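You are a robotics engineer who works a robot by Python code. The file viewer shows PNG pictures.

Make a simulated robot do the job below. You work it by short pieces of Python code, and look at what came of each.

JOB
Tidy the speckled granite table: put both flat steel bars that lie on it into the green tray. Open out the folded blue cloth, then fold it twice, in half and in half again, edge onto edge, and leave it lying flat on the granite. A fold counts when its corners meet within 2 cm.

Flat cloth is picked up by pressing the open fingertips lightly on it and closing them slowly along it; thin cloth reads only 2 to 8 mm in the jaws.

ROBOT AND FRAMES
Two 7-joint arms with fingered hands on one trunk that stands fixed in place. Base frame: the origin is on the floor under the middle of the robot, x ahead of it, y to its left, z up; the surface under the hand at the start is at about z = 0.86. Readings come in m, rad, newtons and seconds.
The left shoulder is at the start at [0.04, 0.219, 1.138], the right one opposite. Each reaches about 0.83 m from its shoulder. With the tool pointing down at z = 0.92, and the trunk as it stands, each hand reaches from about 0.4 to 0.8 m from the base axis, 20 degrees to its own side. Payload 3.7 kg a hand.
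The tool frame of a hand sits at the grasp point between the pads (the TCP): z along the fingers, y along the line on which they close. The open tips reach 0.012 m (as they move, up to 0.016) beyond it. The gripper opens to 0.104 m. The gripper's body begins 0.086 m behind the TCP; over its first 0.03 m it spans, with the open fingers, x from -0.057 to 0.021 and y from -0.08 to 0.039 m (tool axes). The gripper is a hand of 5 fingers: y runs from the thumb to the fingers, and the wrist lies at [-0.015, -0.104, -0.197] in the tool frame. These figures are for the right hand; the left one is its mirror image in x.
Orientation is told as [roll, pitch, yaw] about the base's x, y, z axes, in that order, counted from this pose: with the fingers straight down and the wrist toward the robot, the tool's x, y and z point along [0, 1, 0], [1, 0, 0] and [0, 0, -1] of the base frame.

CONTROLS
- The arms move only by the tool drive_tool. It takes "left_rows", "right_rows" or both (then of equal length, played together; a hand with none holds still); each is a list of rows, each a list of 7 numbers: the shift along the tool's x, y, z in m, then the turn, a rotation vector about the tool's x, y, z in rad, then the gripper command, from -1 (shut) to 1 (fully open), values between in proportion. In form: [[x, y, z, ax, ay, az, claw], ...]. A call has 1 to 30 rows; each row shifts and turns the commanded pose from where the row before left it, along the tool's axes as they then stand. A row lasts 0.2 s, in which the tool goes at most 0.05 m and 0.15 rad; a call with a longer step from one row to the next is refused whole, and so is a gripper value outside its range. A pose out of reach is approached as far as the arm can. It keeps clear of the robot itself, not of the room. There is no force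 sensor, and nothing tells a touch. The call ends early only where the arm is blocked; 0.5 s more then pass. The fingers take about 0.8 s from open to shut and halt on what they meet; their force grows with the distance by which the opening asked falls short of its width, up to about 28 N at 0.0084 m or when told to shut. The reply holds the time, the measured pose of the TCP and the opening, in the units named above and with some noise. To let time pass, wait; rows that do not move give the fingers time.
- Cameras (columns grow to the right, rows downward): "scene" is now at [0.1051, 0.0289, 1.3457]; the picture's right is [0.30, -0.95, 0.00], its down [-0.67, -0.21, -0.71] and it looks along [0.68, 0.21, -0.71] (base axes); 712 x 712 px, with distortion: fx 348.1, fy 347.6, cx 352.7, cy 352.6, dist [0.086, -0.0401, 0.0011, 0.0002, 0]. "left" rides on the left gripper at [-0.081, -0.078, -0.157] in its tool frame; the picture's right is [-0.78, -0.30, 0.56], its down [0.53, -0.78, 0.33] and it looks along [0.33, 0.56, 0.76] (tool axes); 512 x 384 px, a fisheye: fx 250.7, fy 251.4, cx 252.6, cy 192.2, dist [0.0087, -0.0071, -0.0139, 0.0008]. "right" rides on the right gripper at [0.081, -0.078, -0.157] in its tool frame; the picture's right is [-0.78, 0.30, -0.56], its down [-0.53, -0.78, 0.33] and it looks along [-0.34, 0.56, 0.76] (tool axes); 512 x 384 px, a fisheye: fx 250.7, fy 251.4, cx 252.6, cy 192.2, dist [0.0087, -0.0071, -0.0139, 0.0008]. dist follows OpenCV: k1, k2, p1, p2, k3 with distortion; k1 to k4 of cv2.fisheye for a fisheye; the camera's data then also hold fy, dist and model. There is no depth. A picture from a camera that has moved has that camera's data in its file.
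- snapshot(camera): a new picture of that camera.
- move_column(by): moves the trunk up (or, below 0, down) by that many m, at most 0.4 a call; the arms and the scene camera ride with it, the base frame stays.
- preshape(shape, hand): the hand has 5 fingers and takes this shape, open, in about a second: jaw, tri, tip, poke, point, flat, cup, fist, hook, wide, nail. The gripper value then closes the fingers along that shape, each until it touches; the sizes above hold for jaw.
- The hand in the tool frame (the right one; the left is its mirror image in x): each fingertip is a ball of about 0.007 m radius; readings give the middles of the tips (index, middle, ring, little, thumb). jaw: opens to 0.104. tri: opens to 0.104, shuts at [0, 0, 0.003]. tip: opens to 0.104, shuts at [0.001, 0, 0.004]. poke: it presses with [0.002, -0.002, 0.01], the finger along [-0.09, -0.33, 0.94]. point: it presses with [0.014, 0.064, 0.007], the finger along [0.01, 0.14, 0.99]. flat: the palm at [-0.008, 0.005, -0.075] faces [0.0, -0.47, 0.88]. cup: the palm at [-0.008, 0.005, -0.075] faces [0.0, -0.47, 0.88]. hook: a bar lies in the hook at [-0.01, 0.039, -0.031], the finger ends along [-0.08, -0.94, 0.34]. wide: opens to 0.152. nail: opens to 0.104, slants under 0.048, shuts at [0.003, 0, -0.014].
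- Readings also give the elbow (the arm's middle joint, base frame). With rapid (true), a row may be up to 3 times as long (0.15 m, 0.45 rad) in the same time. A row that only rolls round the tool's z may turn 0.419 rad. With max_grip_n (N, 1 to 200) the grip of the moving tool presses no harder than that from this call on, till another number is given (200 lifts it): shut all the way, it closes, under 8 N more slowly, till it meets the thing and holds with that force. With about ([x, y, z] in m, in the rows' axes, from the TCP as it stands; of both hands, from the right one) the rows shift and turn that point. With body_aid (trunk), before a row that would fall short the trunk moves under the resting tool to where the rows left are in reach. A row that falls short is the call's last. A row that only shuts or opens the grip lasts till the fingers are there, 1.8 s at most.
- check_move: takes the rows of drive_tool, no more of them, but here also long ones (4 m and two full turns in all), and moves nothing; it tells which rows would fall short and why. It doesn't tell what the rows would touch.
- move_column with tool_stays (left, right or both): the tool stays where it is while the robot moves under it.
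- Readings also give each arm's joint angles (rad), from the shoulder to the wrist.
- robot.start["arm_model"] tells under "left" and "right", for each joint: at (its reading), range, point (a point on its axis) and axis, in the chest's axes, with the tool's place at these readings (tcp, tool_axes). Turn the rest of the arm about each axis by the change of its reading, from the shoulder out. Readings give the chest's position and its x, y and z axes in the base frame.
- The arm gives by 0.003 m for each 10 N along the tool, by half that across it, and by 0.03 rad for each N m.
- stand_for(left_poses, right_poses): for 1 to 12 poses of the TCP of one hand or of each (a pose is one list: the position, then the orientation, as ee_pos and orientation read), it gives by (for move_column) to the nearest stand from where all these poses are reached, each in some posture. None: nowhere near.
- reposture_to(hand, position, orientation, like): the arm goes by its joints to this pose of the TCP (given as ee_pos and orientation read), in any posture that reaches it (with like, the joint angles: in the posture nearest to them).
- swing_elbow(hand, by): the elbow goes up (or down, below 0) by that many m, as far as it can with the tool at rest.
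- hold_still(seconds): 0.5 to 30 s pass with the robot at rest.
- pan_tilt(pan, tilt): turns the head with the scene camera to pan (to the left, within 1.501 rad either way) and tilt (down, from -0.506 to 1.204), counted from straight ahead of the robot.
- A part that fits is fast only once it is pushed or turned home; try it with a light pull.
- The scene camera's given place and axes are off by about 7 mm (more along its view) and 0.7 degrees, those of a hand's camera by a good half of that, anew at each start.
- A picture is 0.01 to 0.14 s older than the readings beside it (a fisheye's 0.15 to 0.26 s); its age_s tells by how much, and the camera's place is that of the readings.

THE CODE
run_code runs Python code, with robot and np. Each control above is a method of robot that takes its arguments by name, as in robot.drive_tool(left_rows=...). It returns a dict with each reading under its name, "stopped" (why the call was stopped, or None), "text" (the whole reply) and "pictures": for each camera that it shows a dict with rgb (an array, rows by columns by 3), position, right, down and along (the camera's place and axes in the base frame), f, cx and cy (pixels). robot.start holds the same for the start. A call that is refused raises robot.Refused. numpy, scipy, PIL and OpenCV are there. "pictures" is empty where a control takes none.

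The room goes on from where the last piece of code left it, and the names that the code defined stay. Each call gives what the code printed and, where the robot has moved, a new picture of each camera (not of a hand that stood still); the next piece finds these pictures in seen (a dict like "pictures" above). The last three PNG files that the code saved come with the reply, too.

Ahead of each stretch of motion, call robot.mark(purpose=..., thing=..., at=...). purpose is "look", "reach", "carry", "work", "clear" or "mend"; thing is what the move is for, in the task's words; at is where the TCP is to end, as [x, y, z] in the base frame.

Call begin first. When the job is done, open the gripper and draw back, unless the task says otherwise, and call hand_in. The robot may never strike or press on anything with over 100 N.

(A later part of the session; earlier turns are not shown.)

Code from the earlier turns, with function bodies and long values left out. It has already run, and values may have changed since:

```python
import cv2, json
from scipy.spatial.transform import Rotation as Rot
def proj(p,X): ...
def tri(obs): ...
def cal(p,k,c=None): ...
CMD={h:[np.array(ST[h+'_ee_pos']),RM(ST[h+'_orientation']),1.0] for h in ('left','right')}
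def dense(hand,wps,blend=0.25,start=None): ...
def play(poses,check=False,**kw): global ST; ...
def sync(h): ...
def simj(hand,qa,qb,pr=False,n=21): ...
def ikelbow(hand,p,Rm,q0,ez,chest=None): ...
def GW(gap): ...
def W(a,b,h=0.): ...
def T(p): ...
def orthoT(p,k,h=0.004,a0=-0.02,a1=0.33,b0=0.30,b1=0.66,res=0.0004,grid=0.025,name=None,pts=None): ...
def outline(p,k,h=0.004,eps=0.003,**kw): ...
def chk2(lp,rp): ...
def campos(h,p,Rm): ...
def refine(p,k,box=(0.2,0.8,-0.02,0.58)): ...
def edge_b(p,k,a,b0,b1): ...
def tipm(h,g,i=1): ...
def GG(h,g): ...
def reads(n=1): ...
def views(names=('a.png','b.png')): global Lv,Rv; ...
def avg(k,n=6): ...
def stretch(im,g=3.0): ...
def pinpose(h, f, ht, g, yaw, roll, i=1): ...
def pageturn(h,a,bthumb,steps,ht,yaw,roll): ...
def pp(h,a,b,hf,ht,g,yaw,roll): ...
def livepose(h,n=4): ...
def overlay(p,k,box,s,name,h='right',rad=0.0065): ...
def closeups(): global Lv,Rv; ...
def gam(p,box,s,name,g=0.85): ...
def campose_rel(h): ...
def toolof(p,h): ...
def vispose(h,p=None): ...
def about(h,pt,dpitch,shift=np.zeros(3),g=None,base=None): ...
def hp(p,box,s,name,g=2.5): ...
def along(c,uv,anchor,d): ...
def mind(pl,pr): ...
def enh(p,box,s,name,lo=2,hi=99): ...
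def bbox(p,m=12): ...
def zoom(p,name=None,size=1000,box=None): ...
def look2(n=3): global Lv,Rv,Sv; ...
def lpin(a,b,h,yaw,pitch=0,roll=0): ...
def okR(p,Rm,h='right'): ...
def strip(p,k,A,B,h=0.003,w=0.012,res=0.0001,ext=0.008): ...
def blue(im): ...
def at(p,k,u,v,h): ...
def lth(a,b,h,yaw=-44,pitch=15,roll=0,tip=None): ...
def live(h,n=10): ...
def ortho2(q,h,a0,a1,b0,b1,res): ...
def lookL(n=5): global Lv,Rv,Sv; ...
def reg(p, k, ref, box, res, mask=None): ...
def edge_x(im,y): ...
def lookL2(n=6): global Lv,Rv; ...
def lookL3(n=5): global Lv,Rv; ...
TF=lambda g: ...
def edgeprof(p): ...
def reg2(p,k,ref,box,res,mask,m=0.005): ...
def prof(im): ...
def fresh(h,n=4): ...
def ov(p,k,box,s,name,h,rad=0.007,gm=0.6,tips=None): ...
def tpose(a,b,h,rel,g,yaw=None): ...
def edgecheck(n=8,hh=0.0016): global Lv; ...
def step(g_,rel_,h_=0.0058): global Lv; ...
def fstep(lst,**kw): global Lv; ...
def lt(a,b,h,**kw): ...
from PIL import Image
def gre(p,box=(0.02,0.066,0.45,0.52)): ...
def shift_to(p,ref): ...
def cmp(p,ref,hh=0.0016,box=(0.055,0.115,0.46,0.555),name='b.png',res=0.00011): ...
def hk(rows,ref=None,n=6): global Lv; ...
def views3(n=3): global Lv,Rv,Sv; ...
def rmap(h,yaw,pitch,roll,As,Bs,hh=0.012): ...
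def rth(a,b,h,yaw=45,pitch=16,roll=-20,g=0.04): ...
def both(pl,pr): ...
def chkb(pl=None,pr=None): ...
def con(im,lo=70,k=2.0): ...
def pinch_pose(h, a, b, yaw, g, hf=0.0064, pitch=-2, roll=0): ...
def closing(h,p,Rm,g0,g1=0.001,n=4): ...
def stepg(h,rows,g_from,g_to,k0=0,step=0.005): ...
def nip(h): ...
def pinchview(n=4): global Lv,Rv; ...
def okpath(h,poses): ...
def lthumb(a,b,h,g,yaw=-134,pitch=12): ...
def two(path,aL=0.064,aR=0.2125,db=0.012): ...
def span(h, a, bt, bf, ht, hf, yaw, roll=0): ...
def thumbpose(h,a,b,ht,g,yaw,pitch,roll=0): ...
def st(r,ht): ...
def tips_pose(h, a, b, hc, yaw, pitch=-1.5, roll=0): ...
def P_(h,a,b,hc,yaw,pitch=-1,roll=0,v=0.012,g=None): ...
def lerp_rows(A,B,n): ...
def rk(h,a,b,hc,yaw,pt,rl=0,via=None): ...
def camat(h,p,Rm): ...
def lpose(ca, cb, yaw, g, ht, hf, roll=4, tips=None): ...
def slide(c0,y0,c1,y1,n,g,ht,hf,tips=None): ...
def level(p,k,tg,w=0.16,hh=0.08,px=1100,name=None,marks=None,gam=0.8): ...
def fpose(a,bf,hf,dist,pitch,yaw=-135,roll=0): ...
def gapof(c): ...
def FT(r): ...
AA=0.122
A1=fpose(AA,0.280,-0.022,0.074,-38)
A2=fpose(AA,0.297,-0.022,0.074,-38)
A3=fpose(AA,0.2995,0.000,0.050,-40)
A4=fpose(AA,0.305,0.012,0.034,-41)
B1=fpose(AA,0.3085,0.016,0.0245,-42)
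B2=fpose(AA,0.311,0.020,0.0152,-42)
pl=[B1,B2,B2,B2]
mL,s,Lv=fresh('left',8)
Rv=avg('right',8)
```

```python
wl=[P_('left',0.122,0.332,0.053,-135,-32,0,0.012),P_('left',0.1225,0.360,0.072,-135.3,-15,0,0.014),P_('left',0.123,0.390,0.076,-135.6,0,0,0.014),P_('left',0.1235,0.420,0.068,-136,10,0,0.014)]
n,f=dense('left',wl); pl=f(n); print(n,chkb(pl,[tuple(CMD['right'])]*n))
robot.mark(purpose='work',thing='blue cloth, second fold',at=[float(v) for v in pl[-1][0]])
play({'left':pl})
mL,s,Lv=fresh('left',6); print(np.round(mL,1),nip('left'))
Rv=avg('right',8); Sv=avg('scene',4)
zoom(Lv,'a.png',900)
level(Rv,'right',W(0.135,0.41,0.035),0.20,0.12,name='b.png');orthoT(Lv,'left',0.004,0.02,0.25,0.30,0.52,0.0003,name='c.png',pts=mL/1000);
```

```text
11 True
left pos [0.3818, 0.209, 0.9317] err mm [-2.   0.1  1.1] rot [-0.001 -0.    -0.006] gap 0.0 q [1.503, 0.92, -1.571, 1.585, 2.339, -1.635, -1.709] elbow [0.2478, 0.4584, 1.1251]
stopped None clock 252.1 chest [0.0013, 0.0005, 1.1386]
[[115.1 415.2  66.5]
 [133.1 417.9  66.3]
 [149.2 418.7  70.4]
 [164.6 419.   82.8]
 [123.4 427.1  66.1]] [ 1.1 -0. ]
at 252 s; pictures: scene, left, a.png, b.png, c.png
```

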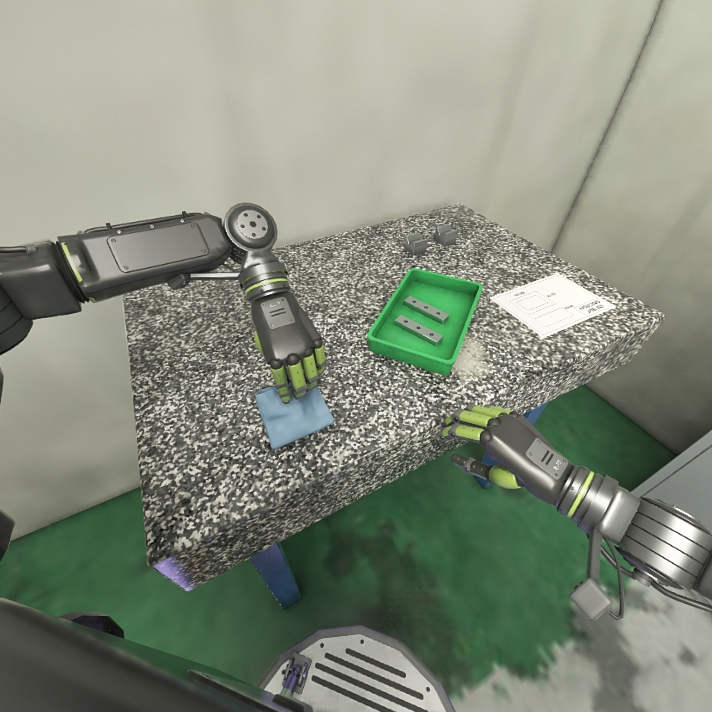

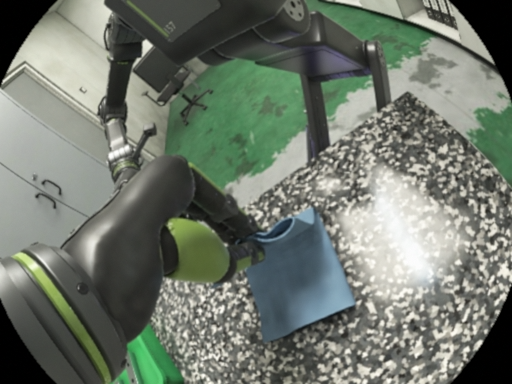

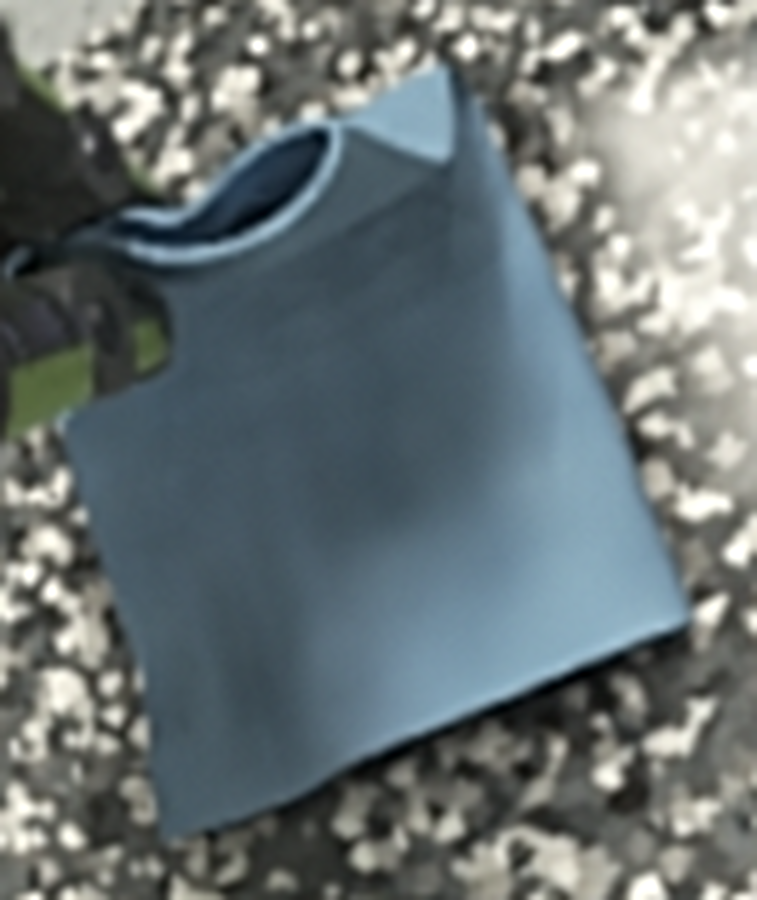

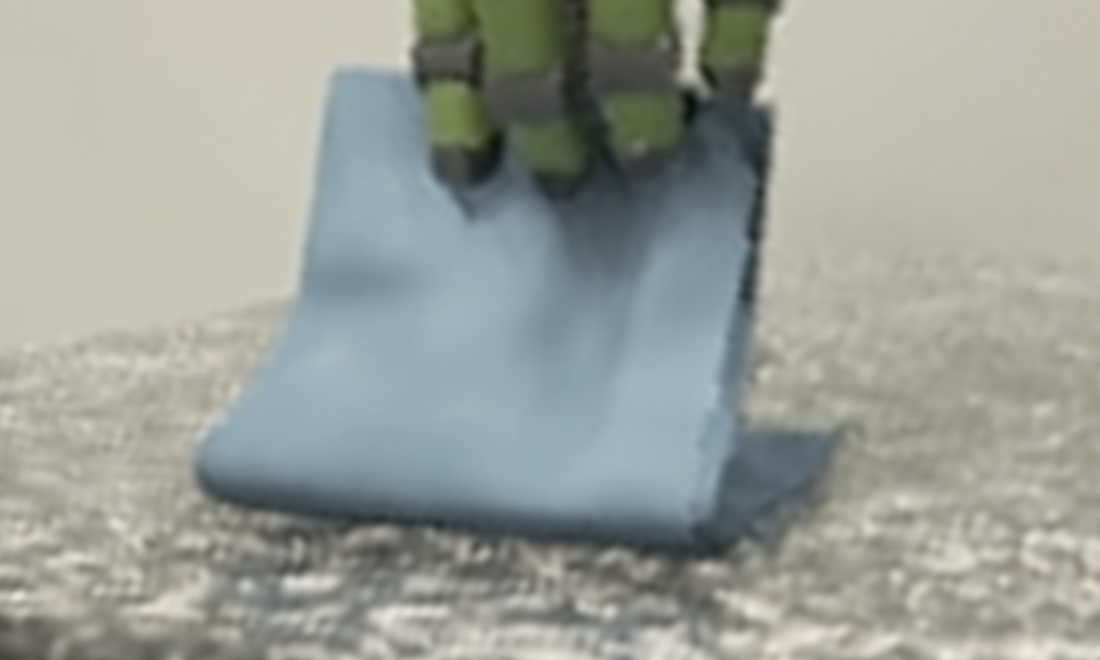

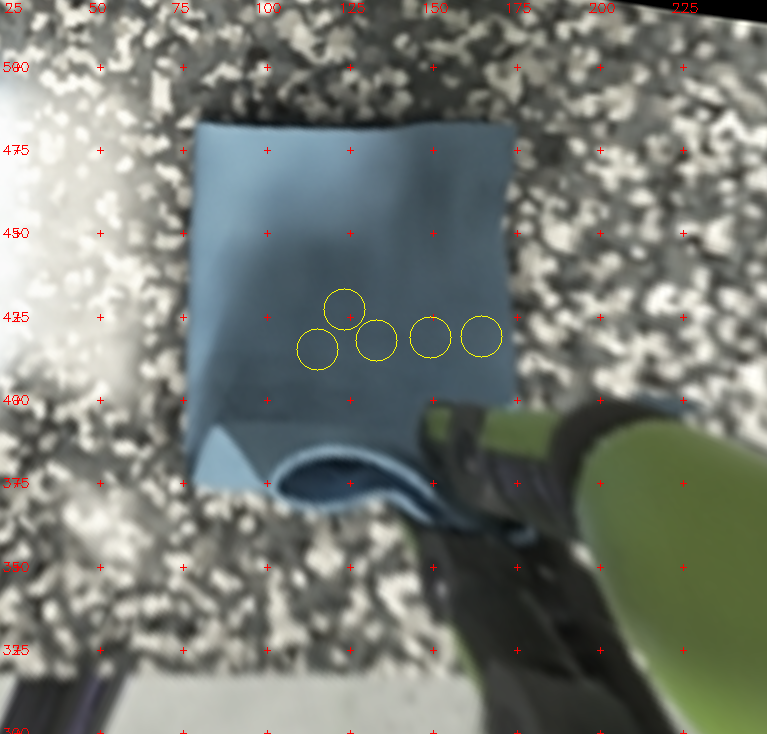

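```python
wl=[P_('left',0.1235,0.447,0.053,-136,20,0,0.013),P_('left',0.1235,0.463,0.030,-136,29,0,0.011)]
n,f=dense('left',wl); pl=f(n); print(n,chkb(pl,[tuple(CMD['right'])]*n))
robot.mark(purpose='work',thing='blue cloth, second fold',at=[float(v) for v in pl[-1][0]])
play({'left':pl})
mL,s,Lv=fresh('left',6); print(np.round(mL,1),nip('left'))
Rv=avg('right',8); Sv=avg('scene',4)
zoom(Lv,'a.png',900,(190,170,340,340))
level(Rv,'right',W(0.135,0.43,0.02),0.18,0.10,name='b.png');
Image.fromarray(np.hstack([orthoT(Lv,'left',0.004,0.05,0.21,0.35,0.53,0.00025,name='t.png',pts=mL/1000)*0+np.array(Image.open('t.png')),orthoT(Sv,'scene',0.008,0.05,0.21,0.35,0.53,0.00025,name='t.png')*0+np.array(Image.open('t.png'))])).save('c.png')
Image.open('a.png').save('a.png'); Image.open('b.png').save('b.png')
```

```text
7 True
left pos [0.4154, 0.2412, 0.8929] err mm [0.4 1.2 0.6] rot [ 0.003 -0.003 -0.   ] gap 0.0 q [1.328, 0.752, -1.546, 1.033, 2.499, -1.93, -2.004] elbow [0.2741, 0.4194, 1.0809]
stopped None clock 253.9 chest [0.0027, -0.0005, 1.1387]
[[116.7 458.6  29.6]
 [134.7 461.1  28.4]
 [150.8 463.2  31.9]
 [166.3 467.4  43.3]
 [124.9 469.8  25.3]] [ 1.1 -0. ]
at 254 s; pictures: scene, left, c.png, a.png, b.png
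```

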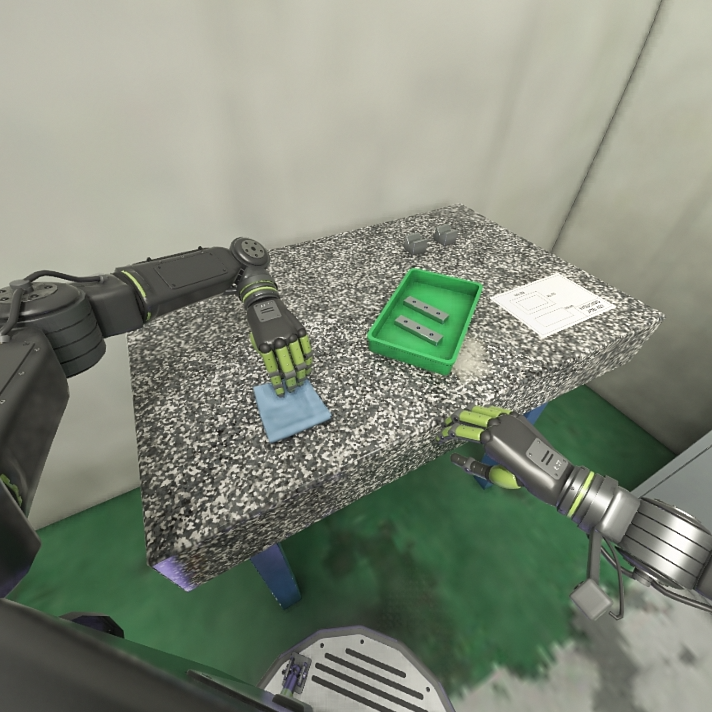

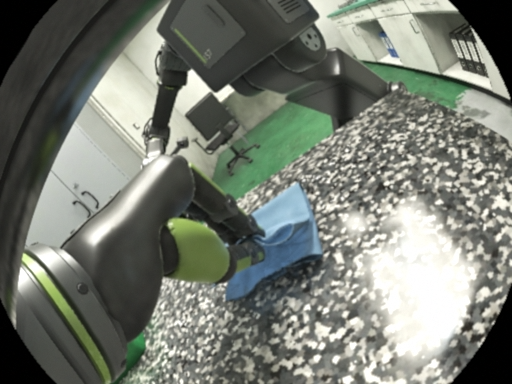

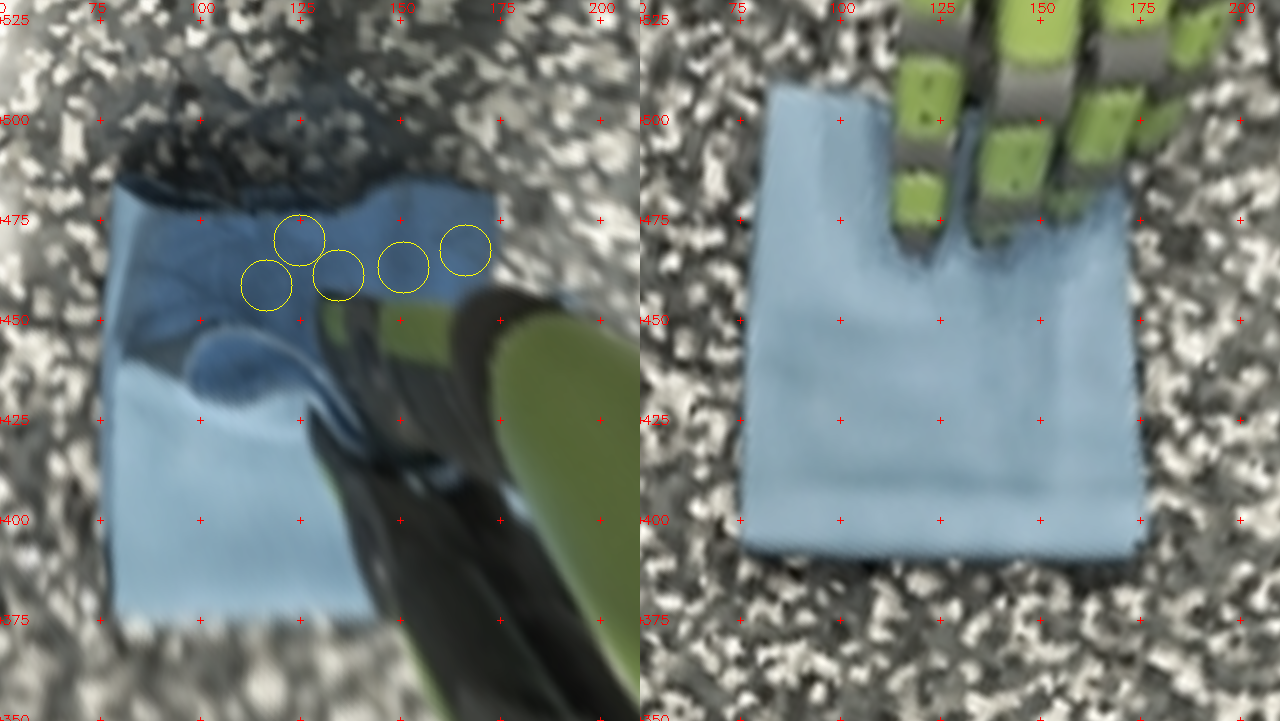

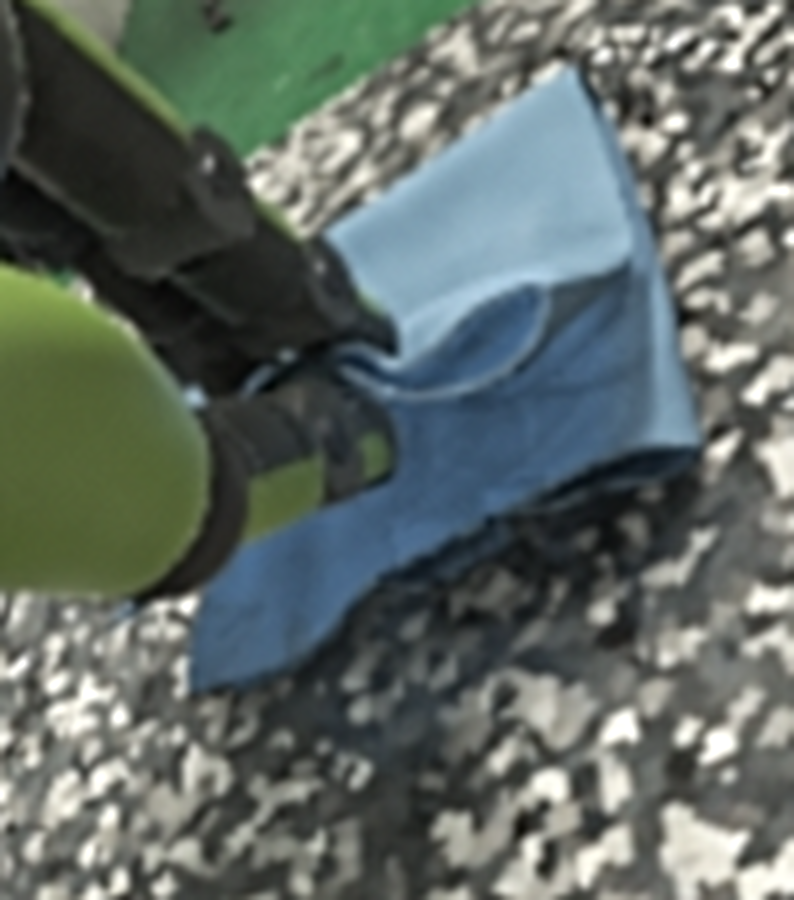

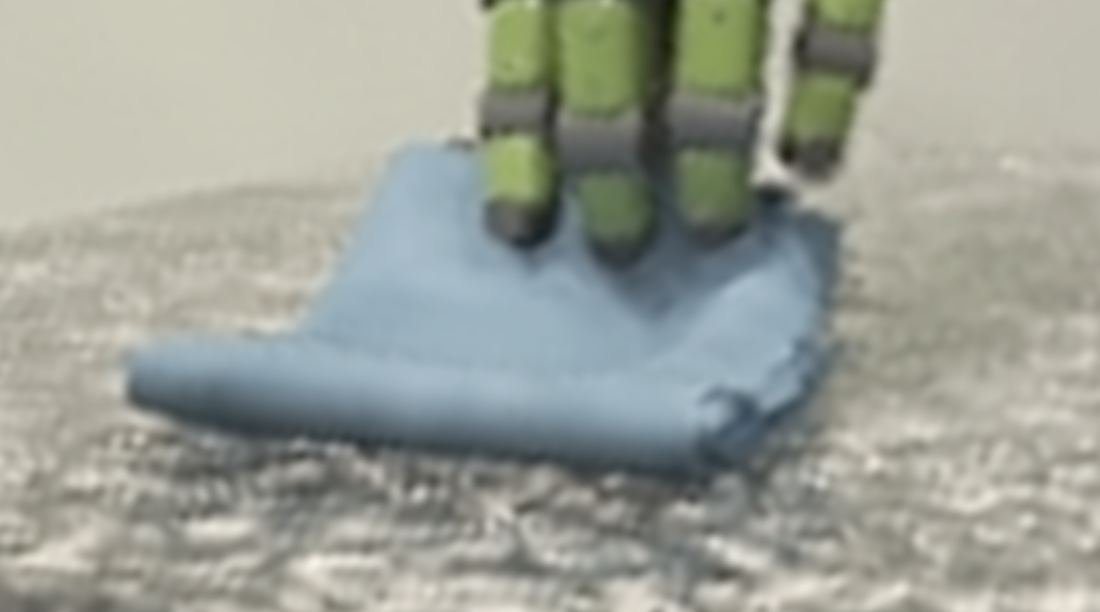

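```python
gl=CMD['left'][2]
D1=tips_pose('left',0.1235,0.466,0.0245,-136,24,0)+(gl,)
D2=span('left',0.1235,0.493,0.461,0.0235,0.0245,-136); D3=span('left',0.1235,0.513,0.473,0.026,0.022,-136,3); D4=span('left',0.1235,0.515,0.475,0.016,0.0105,-136,3); D5=span('left',0.1235,0.515,0.475,0.062,0.056,-136,3)
pl=lerp_rows(CMD['left'],D1,2)+lerp_rows(D1,D2,3)+lerp_rows(D2,D3,2)+lerp_rows(D3,D4,2)+[D4]+lerp_rows(D4,D5,3)
print(chkb(pl,[tuple(CMD['right'])]*len(pl)))
for r in pl: print(FT(r),round(gapof(r[2]),4))
print(max(Rot.from_matrix(a[1].T@b[1]).magnitude() for a,b in zip([CMD['left']]+pl,pl)))
```

```text
True
[134. 457.  30. 472.  25.] 0.0005
[134. 459.  27. 473.  22.] 0.0005
[134. 459.  27. 480.  22.] 0.0061
[134. 460.  26. 486.  22.] 0.0117
[134. 461.  24. 493.  23.] 0.0173
[134. 467.  23. 503.  25.] 0.0213
[134. 473.  21. 513.  26.] 0.0253
[134. 474.  16. 514.  21.] 0.0253
[134. 475.  10. 515.  16.] 0.0253
[134. 475.  10. 515.  16.] 0.0253
[134. 475.  25. 515.  31.] 0.0253
[134. 475.  40. 515.  47.] 0.0253
[134. 475.  55. 515.  62.] 0.0253
0.11623820664749555
at 254 s; pictures: scene
```

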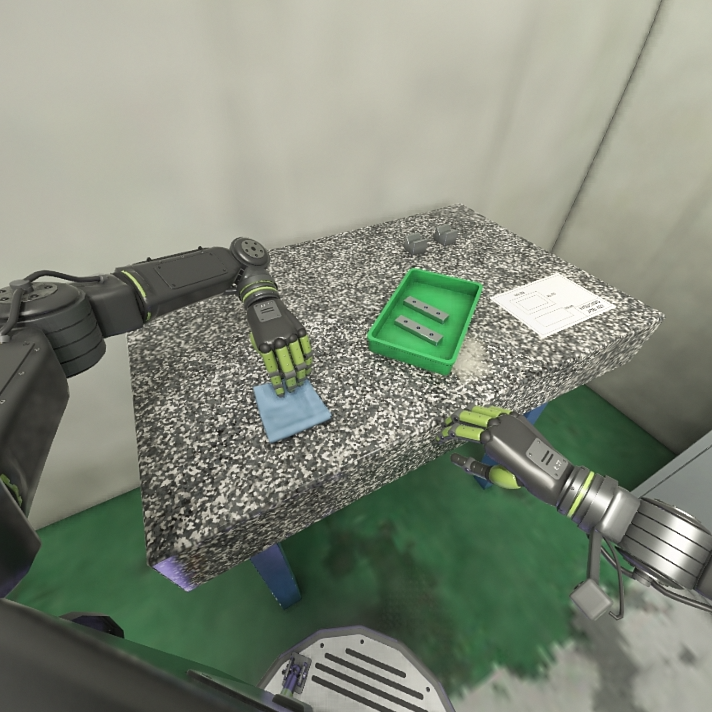

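```python
D3=span('left',0.1235,0.507,0.466,0.026,0.0215,-136,3); D4=span('left',0.1235,0.510,0.469,0.016,0.0105,-136,3); D5=span('left',0.1235,0.510,0.469,0.066,0.060,-136,3)
pl=lerp_rows(CMD['left'],D1,2)+lerp_rows(D1,D2,3)+lerp_rows(D2,D3,2)+lerp_rows(D3,D4,2)+[D4]+lerp_rows(D4,D5,3)
assert chkb(pl,[tuple(CMD['right'])]*len(pl))
robot.mark(purpose='work',thing='blue cloth, second fold: lay the edge down and smooth it',at=[float(v) for v in D4[0]])
play({'left':pl})
mL,s,Lv=fresh('left',8); print(np.round(mL,1))
Rv=avg('right',8); Sv=avg('scene',6)
zoom(Lv,'a.png',900,(180,160,350,340))
level(Rv,'right',W(0.135,0.43,0.02),0.18,0.10,name='b.png');
def og(p,k,h,*a,**kw):
    orthoT(p,k,h,*a,name='t.jpg',**kw); return np.array(Image.open('t.jpg'))
Image.fromarray(np.hstack([og(Lv,'left',0.006,0.05,0.21,0.35,0.53,0.00025),og(Sv,'scene',0.006,0.05,0.21,0.35,0.53,0.00025)])).save('c.png')
```

```text
left pos [0.4328, 0.258, 0.9266] err mm [0.6 0.5 1. ] rot [ 0.    -0.004 -0.004] gap 0.026 q [1.595, 0.883, -1.621, 1.504, 2.103, -1.677, -1.716] elbow [0.259, 0.4506, 1.1431]
stopped None clock 257.5 chest [0.0025, -0.0001, 1.1377]
[[116.3 469.8  59.8]
 [133.6 469.4  58.6]
 [149.7 467.9  61.7]
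 [165.7 464.2  72.8]
 [123.3 510.5  65.1]]
at 258 s; pictures: scene, left, a.png, b.png, c.png
```

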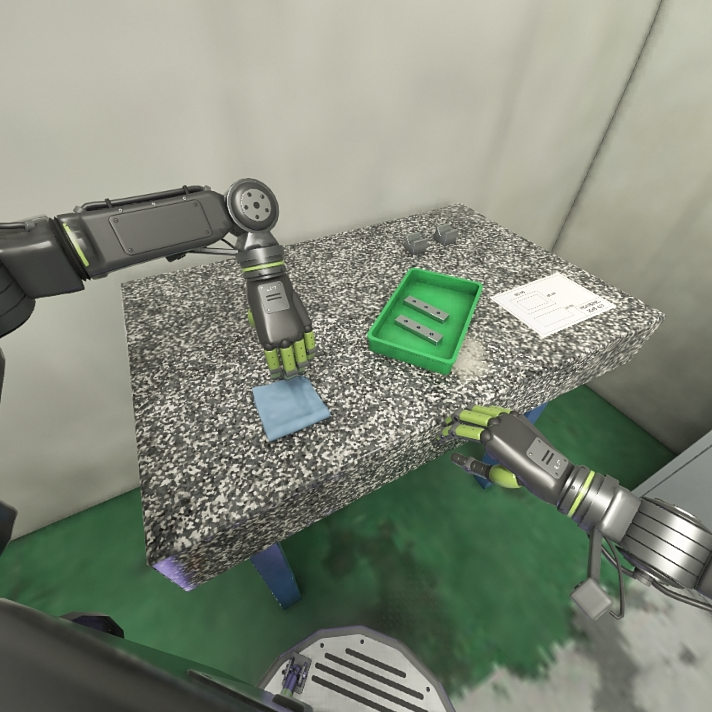

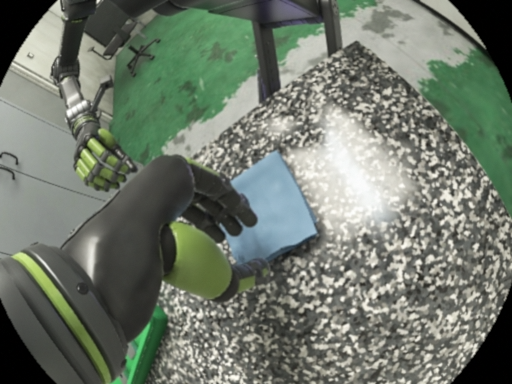

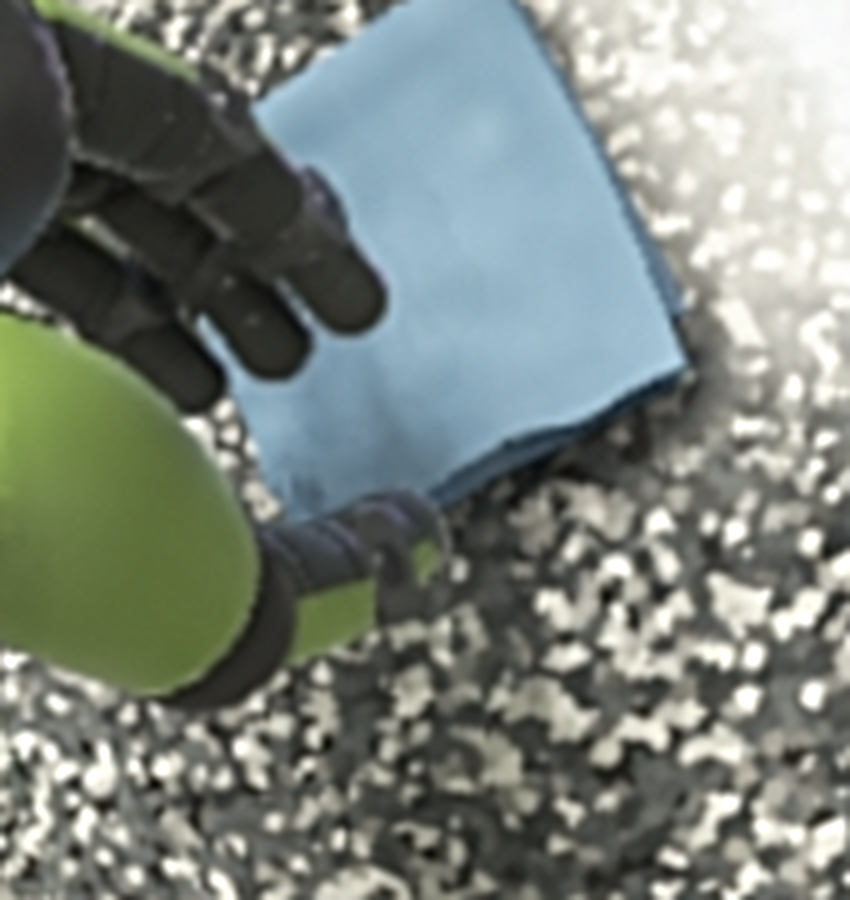

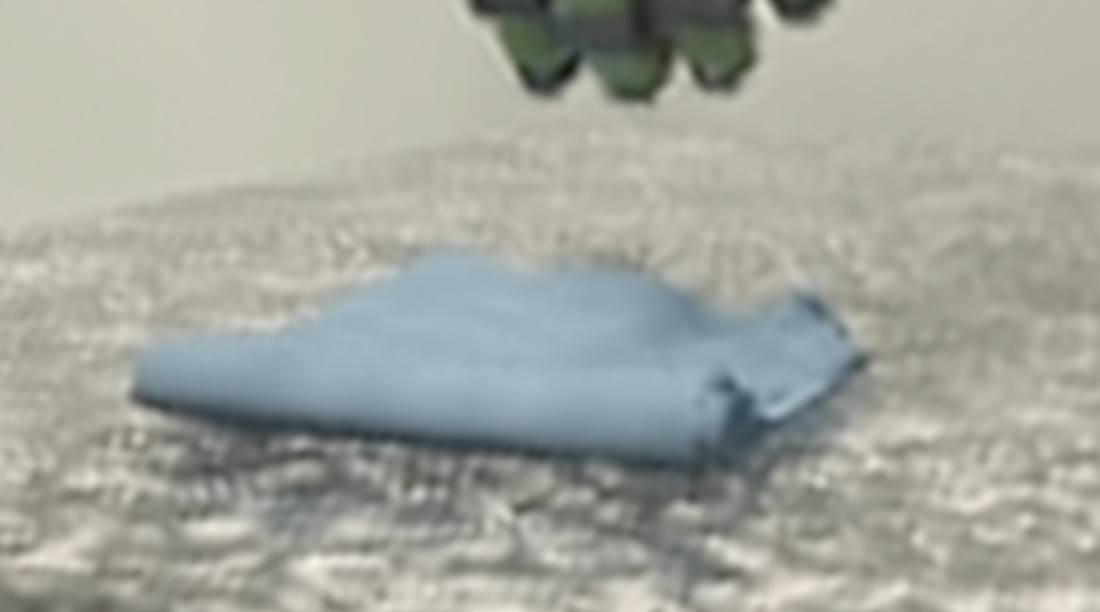

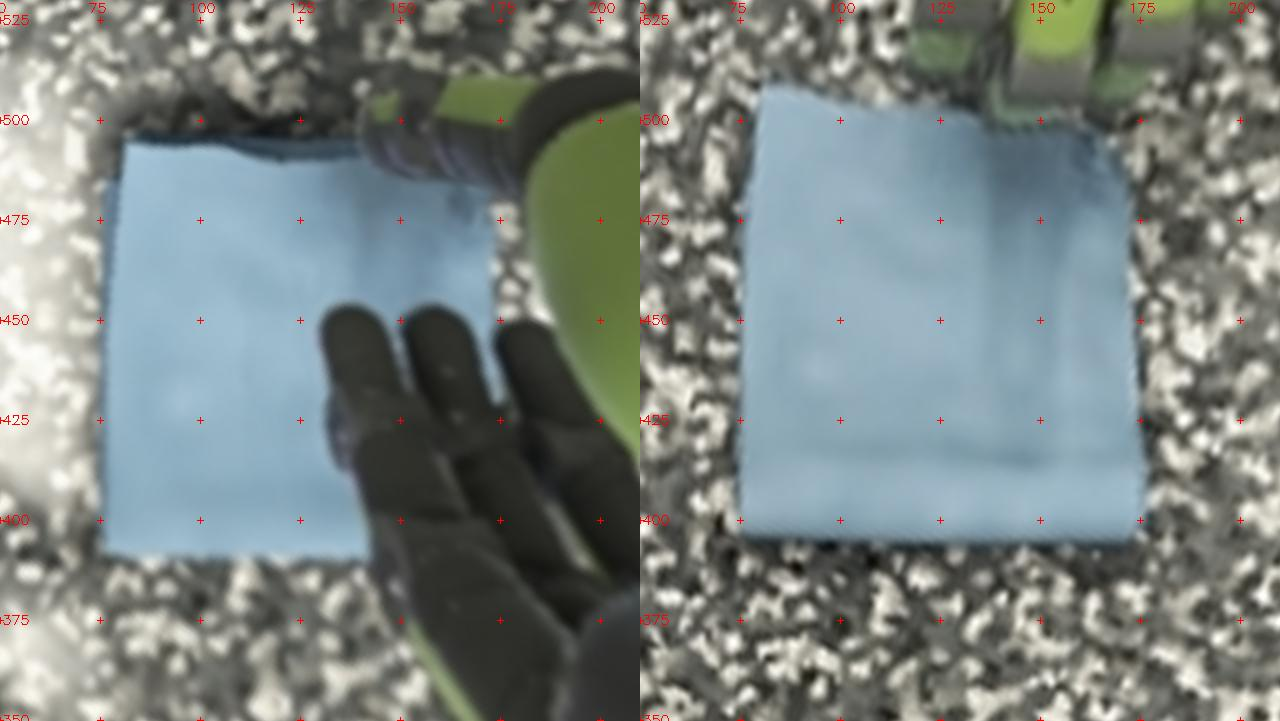

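```python
Lv=avg('left',16); Rv=avg('right',16); Sv=avg('scene',16)
def zg(p,box,name,size=1000,gam=0.8):
    im=zoom(p,None,size,box); im=np.clip(255*(im/255.)**gam,0,255).astype(np.uint8); s=size/max(box[2]-box[0],box[3]-box[1])
    for u in range(box[0]+(-box[0])%10,box[2],10):
        cv2.putText(im,str(u),(int((u-box[0]+.5)*s)-12,12),0,0.42,(255,0,0),1)
        for v in range(box[1]+(-box[1])%10,box[3],10): cv2.drawMarker(im,(int((u-box[0]+.5)*s),int((v-box[1]+.5)*s)),(255,0,0),cv2.MARKER_CROSS,5,1)
    for v in range(box[1]+(-box[1])%10,box[3],10): cv2.putText(im,str(v),(1,int((v-box[1]+.5)*s)+4),0,0.42,(255,0,0),1)
    Image.fromarray(im).save(name)
zg(Lv,(220,200,330,285),'a.png',1100); zg(Sv,(245,368,335,445),'b.png',1000)
print(proj(cal(Rv,'right'),[W(0.078,0.392,0),W(0.175,0.392,0),W(0.175,0.49,0),W(0.078,0.49,0.02)]).round())
zg(Rv,(115,125,215,200),'c.png',1100)
```

```text
[[119. 128.]
 [169. 164.]
 [192. 162.]
 [155. 123.]]
at 258 s; pictures: a.png, b.png, c.png
```

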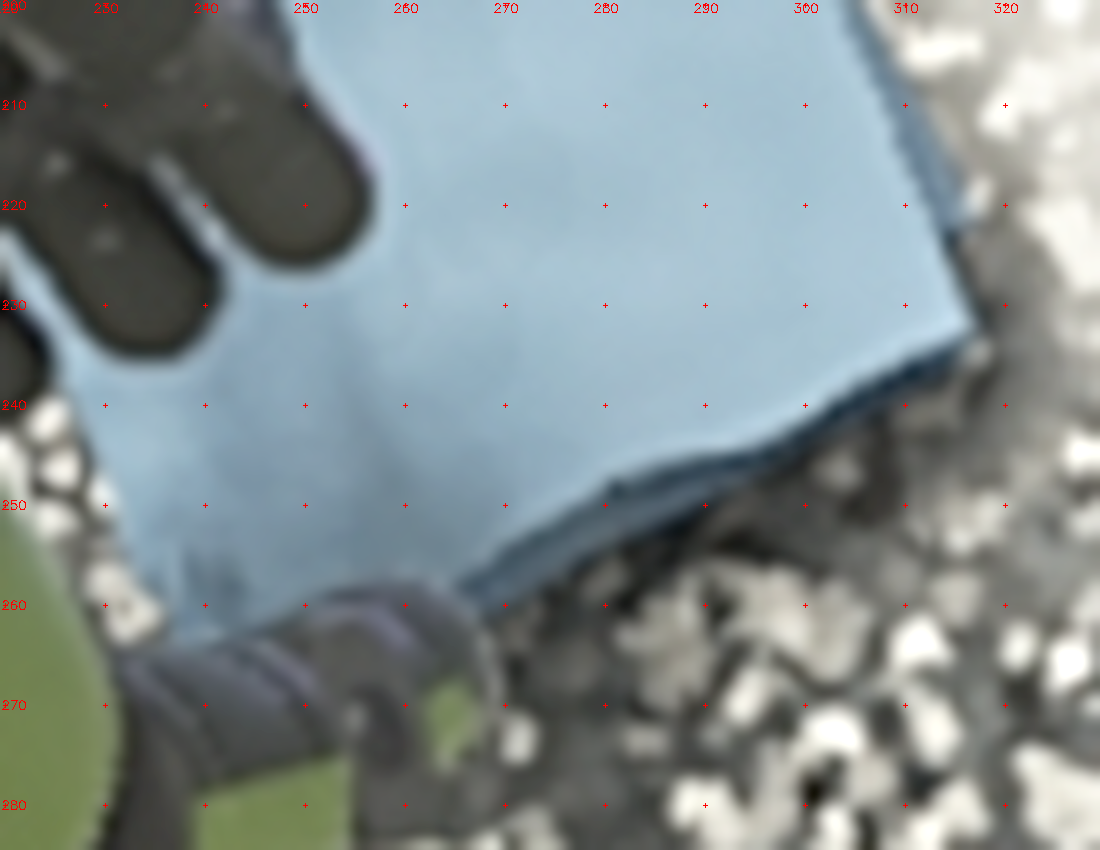

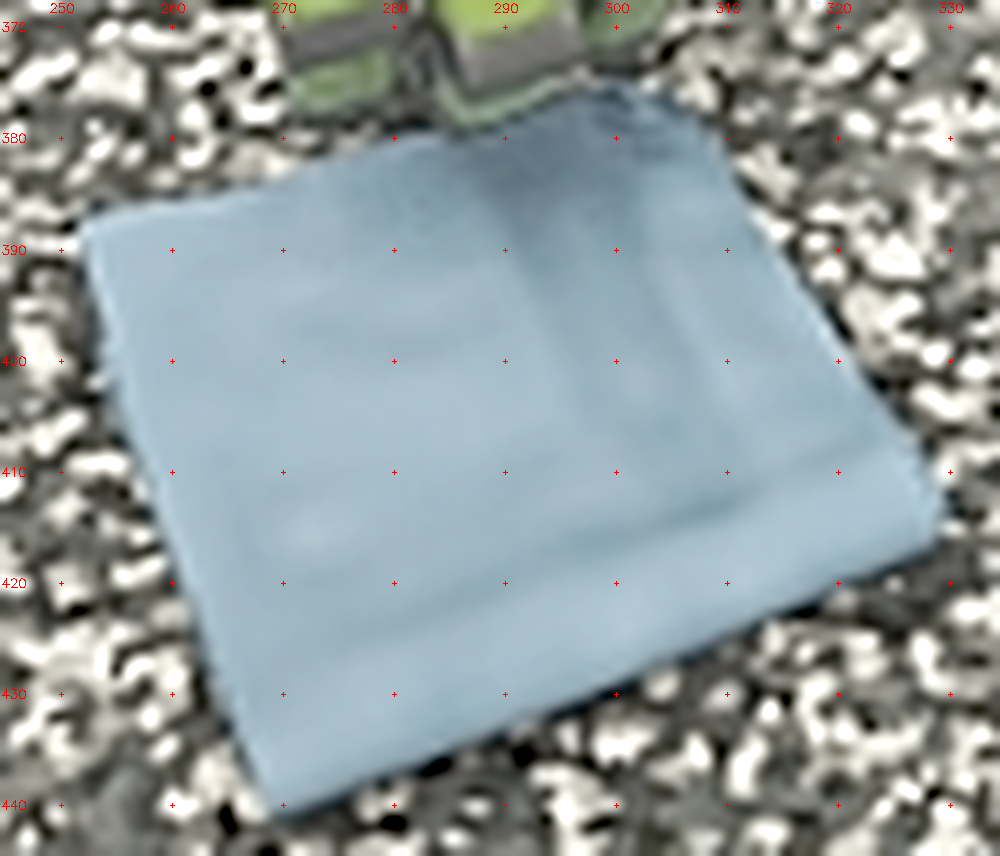

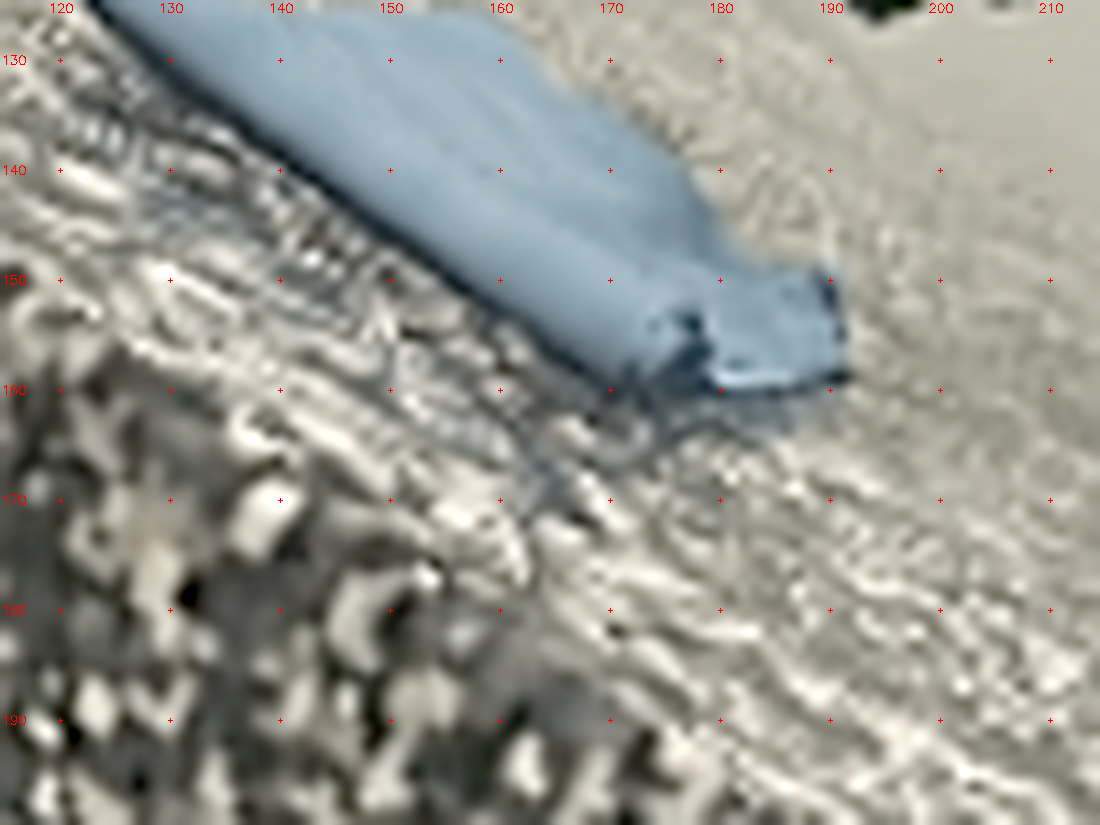

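```python
qL,qR,qS=cal(Lv,'left'),cal(Rv,'right'),cal(Sv,'scene')
def t3(name,*obs):
    X,e=tri([(q,np.array(u,float)) for q,u in obs]); print(name,np.round(T(X)*1000,1),[x.tolist() for x in e])
t3('top fold-side corner',(qL,(317,232.5)),(qS,(252,388)),(qR,(158,126.5)))
t3('  (L,S only)',(qL,(317,232.5)),(qS,(252,388)))
t3('lower fold-side corner',(qL,(316,222)),(qS,(253.5,402)))
t3('V',(qL,(241,256)),(qR,(189.5,149)))
t3('V3',(qL,(241,256)),(qR,(189.5,149)),(qS,(303,378)))
t3('near-left',(qS,(269,441)),(qL,(279,152.5)))
t3('near-right',(qS,(329.5,416)),(qR,(171,159)))
for nm,P in (('lowFL',(0.164,0.484,0.001)),('lowNL',(0.173,0.484,0.006)),('NR',(0.172,0.49,0.008)),('P2',(0.143,0.492,0.012)),('P1',(0.165,0.468,0.008))):
    print(nm,[proj(q,W(*P))[0].round(1).tolist() for q in (qL,qS,qR)])
level(Rv,'right',W(0.16,0.47,0.012),0.07,0.045,name='a.png',marks=[(0.164,0.484,0.001),(0.173,0.484,0.006),(0.165,0.49,0.02),(0.165,0.49,0.01)]);
zg(Lv,(225,240,265,275),'b.png',900,0.9); zg(Sv,(285,368,320,395),'c.png',900,0.9)
```

```text
top fold-side corner [ 80.7 498.   16.3] [[-0.5, 1.6], [0.4, 0.1], [-0.8, -0.6]]
  (L,S only) [ 79.8 497.3  17.6] [[-0.4, 0.2], [-0.2, 0.1]]
lower fold-side corner [ 76.6 483.4  -0.6] [[1.4, -1.0], [0.9, -0.5]]
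V [160.8 480.   16.3] [[-1.3, 1.1], [-1.1, -0.2]]
V3 [161.7 479.6  16.2] [[-2.1, 1.2], [-0.7, 0.1], [-0.7, 0.4]]
near-left [ 75.1 397.    5.6] [[0.0, -0.0], [0.0, -0.0]]
near-right [173.3 394.8   5.9] [[-0.1, 0.1], [0.2, 0.0]]
lowFL [[246.1, 262.4], [303.4, 381.8], [186.1, 157.6]]
lowNL [[237.2, 265.9], [308.0, 378.2], [191.8, 158.0]]
NR [[238.9, 270.6], [306.0, 375.3], [193.1, 156.6]]
P2 [[260.3, 260.2], [289.7, 378.9], [181.3, 145.6]]
P1 [[236.7, 249.2], [307.1, 385.4], [185.5, 154.4]]
at 258 s; pictures: a.png, b.png, c.png
```

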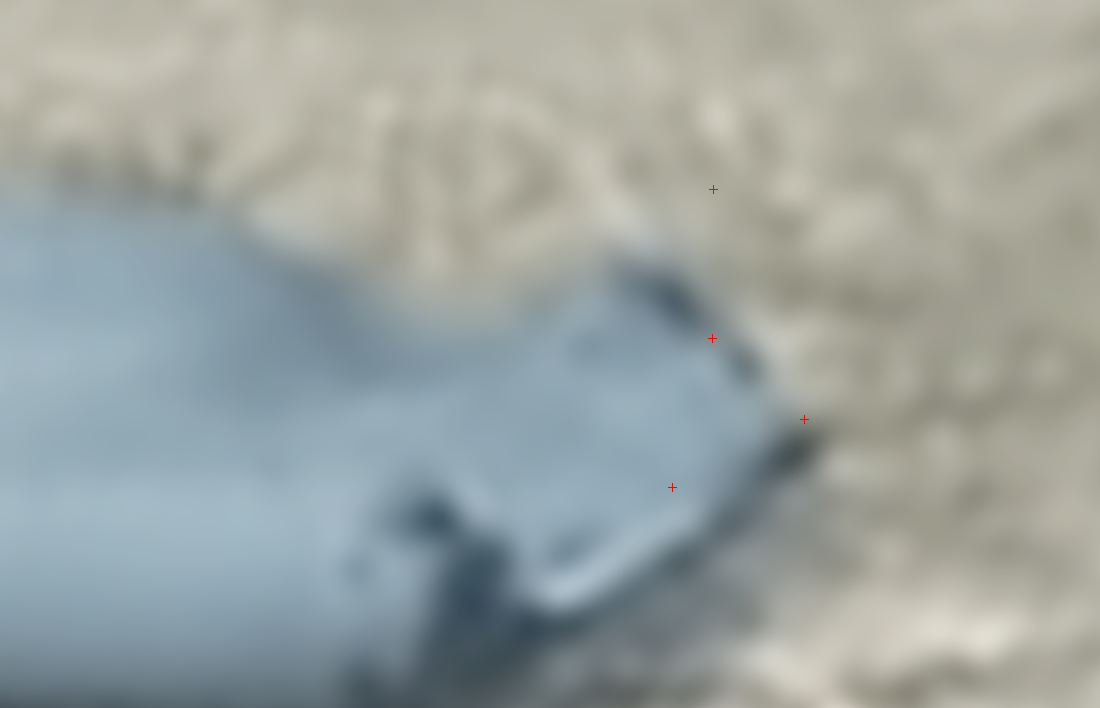

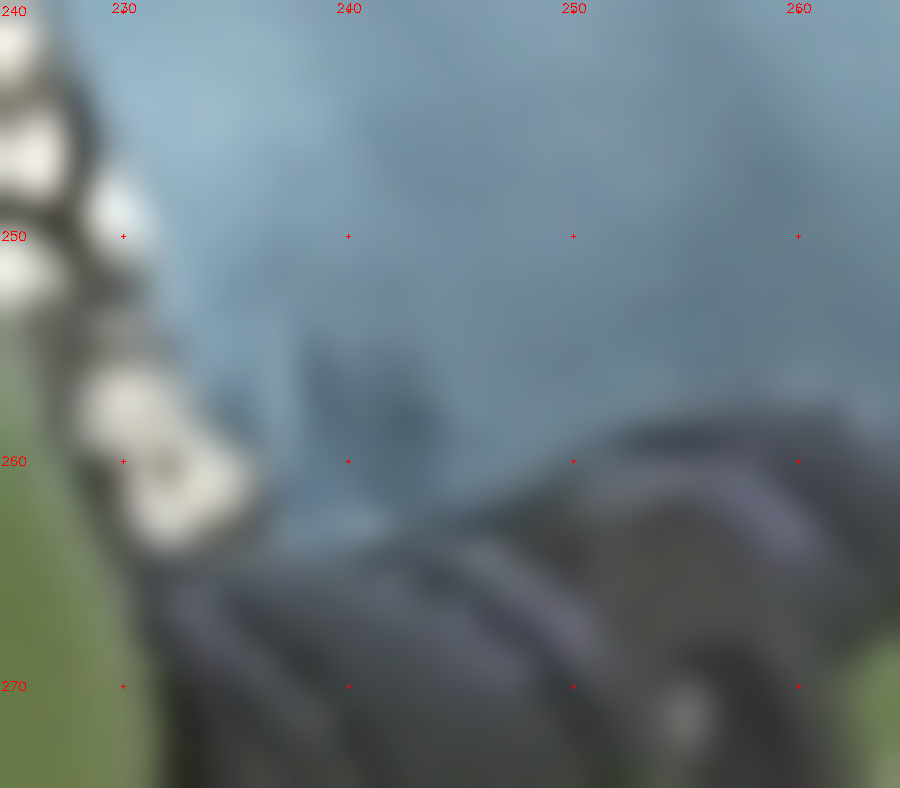

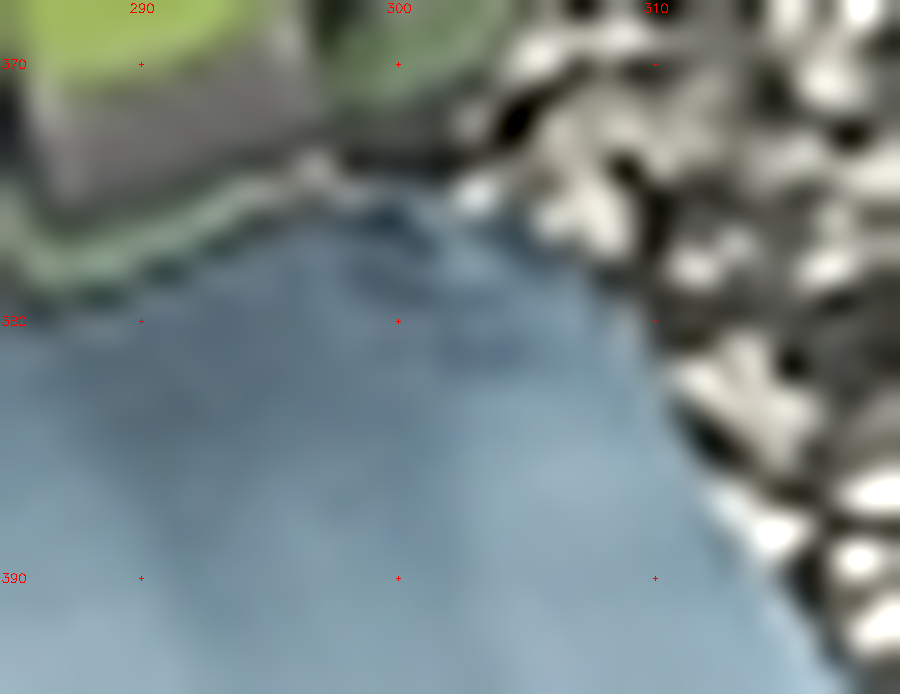

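```python
E1=span('left',0.195,0.545,0.504,0.040,0.052,-136,0)
wl=[E1+(0.02,)]
n,f=dense('left',wl); pl=f(n); print(n,chkb(pl,[tuple(CMD['right'])]*n))
q=camat('left',*E1[:2]); print(T(q['position']),proj(q,[W(0.17,0.487,0.008),W(0.08,0.49,0.01),W(0.17,0.395,0.005)]).round())
for r in pl: print(FT(r))
```

```text
left hand would fall short: row 6 (row 6: joint 6 at its end (1 is at the shoulder); short by 0.006 m and 0.035 rad; no clear posture reaches the last pose from here; it does with the tool turned by [0.0, -0.262, 0.052] rad about the base axes; with body_aid t
6 False
[0.1161 0.6505 0.172 ] [[296. 214.]
 [378. 161.]
 [279. 164.]]
[141. 473.  59. 514.  63.]
[155. 479.  57. 521.  58.]
[170. 487.  56. 528.  53.]
[184. 494.  54. 535.  48.]
[198. 501.  53. 542.  43.]
[205. 505.  52. 545.  40.]
at 258 s; pictures: scene
```

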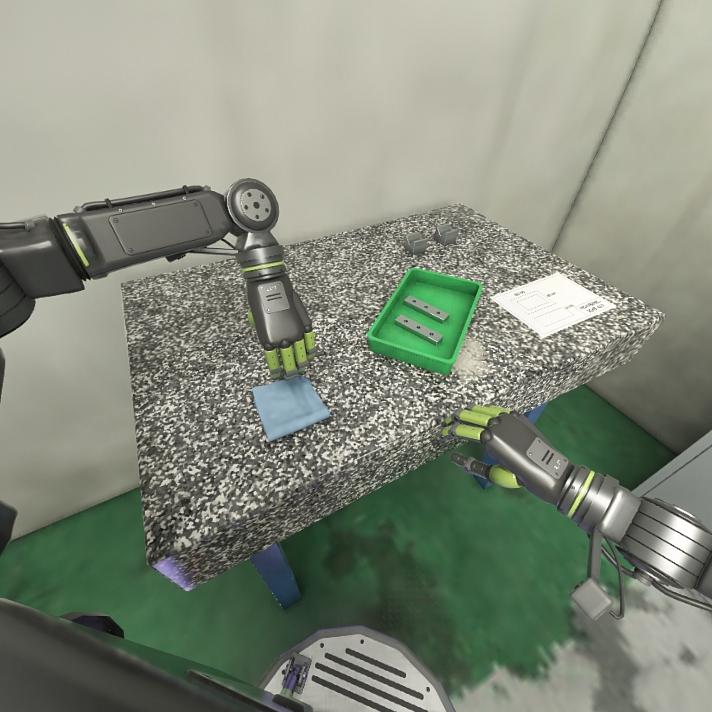

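```python
E1=span('left',0.185,0.536,0.495,0.040,0.046,-133,0)
wl=[E1+(0.02,)]
n,f=dense('left',wl); pl=f(n); ok=chkb(pl,[tuple(CMD['right'])]*n); print(n,ok)
q=camat('left',*E1[:2]); print(T(q['position']),proj(q,[W(0.17,0.487,0.008),W(0.08,0.49,0.01),W(0.17,0.395,0.005)]).round())
if ok:
    robot.mark(purpose='look',thing='blue cloth: do the corners meet',at=[float(v) for v in E1[0]])
    play({'left':pl})
    mL,s,Lv=fresh('left',16); Rv=avg('right',8); Sv=avg('scene',12)
    level(Lv,'left',W(0.125,0.475,0.008),0.13,0.09,name='a.png'); level(Lv,'left',W(0.163,0.482,0.008),0.055,0.045,name='b.png',px=900); zg(Sv,(245,362,335,445),'c.png',1000)
```

```text
5 True
[0.1013 0.6162 0.1863] [[287. 219.]
 [374. 168.]
 [268. 157.]]
left pos [0.495, 0.2328, 0.9069] err mm [-0.4  0.3  1.4] rot [ 0.005  0.006 -0.003] gap 0.026 q [1.482, 0.6, -1.587, 0.873, 2.295, -1.847, -1.977] elbow [0.3105, 0.3849, 1.1103]
stopped None clock 258.9 chest [0.0034, 0.0006, 1.1365]
at 259 s; pictures: scene, left, a.png, b.png, c.png
```

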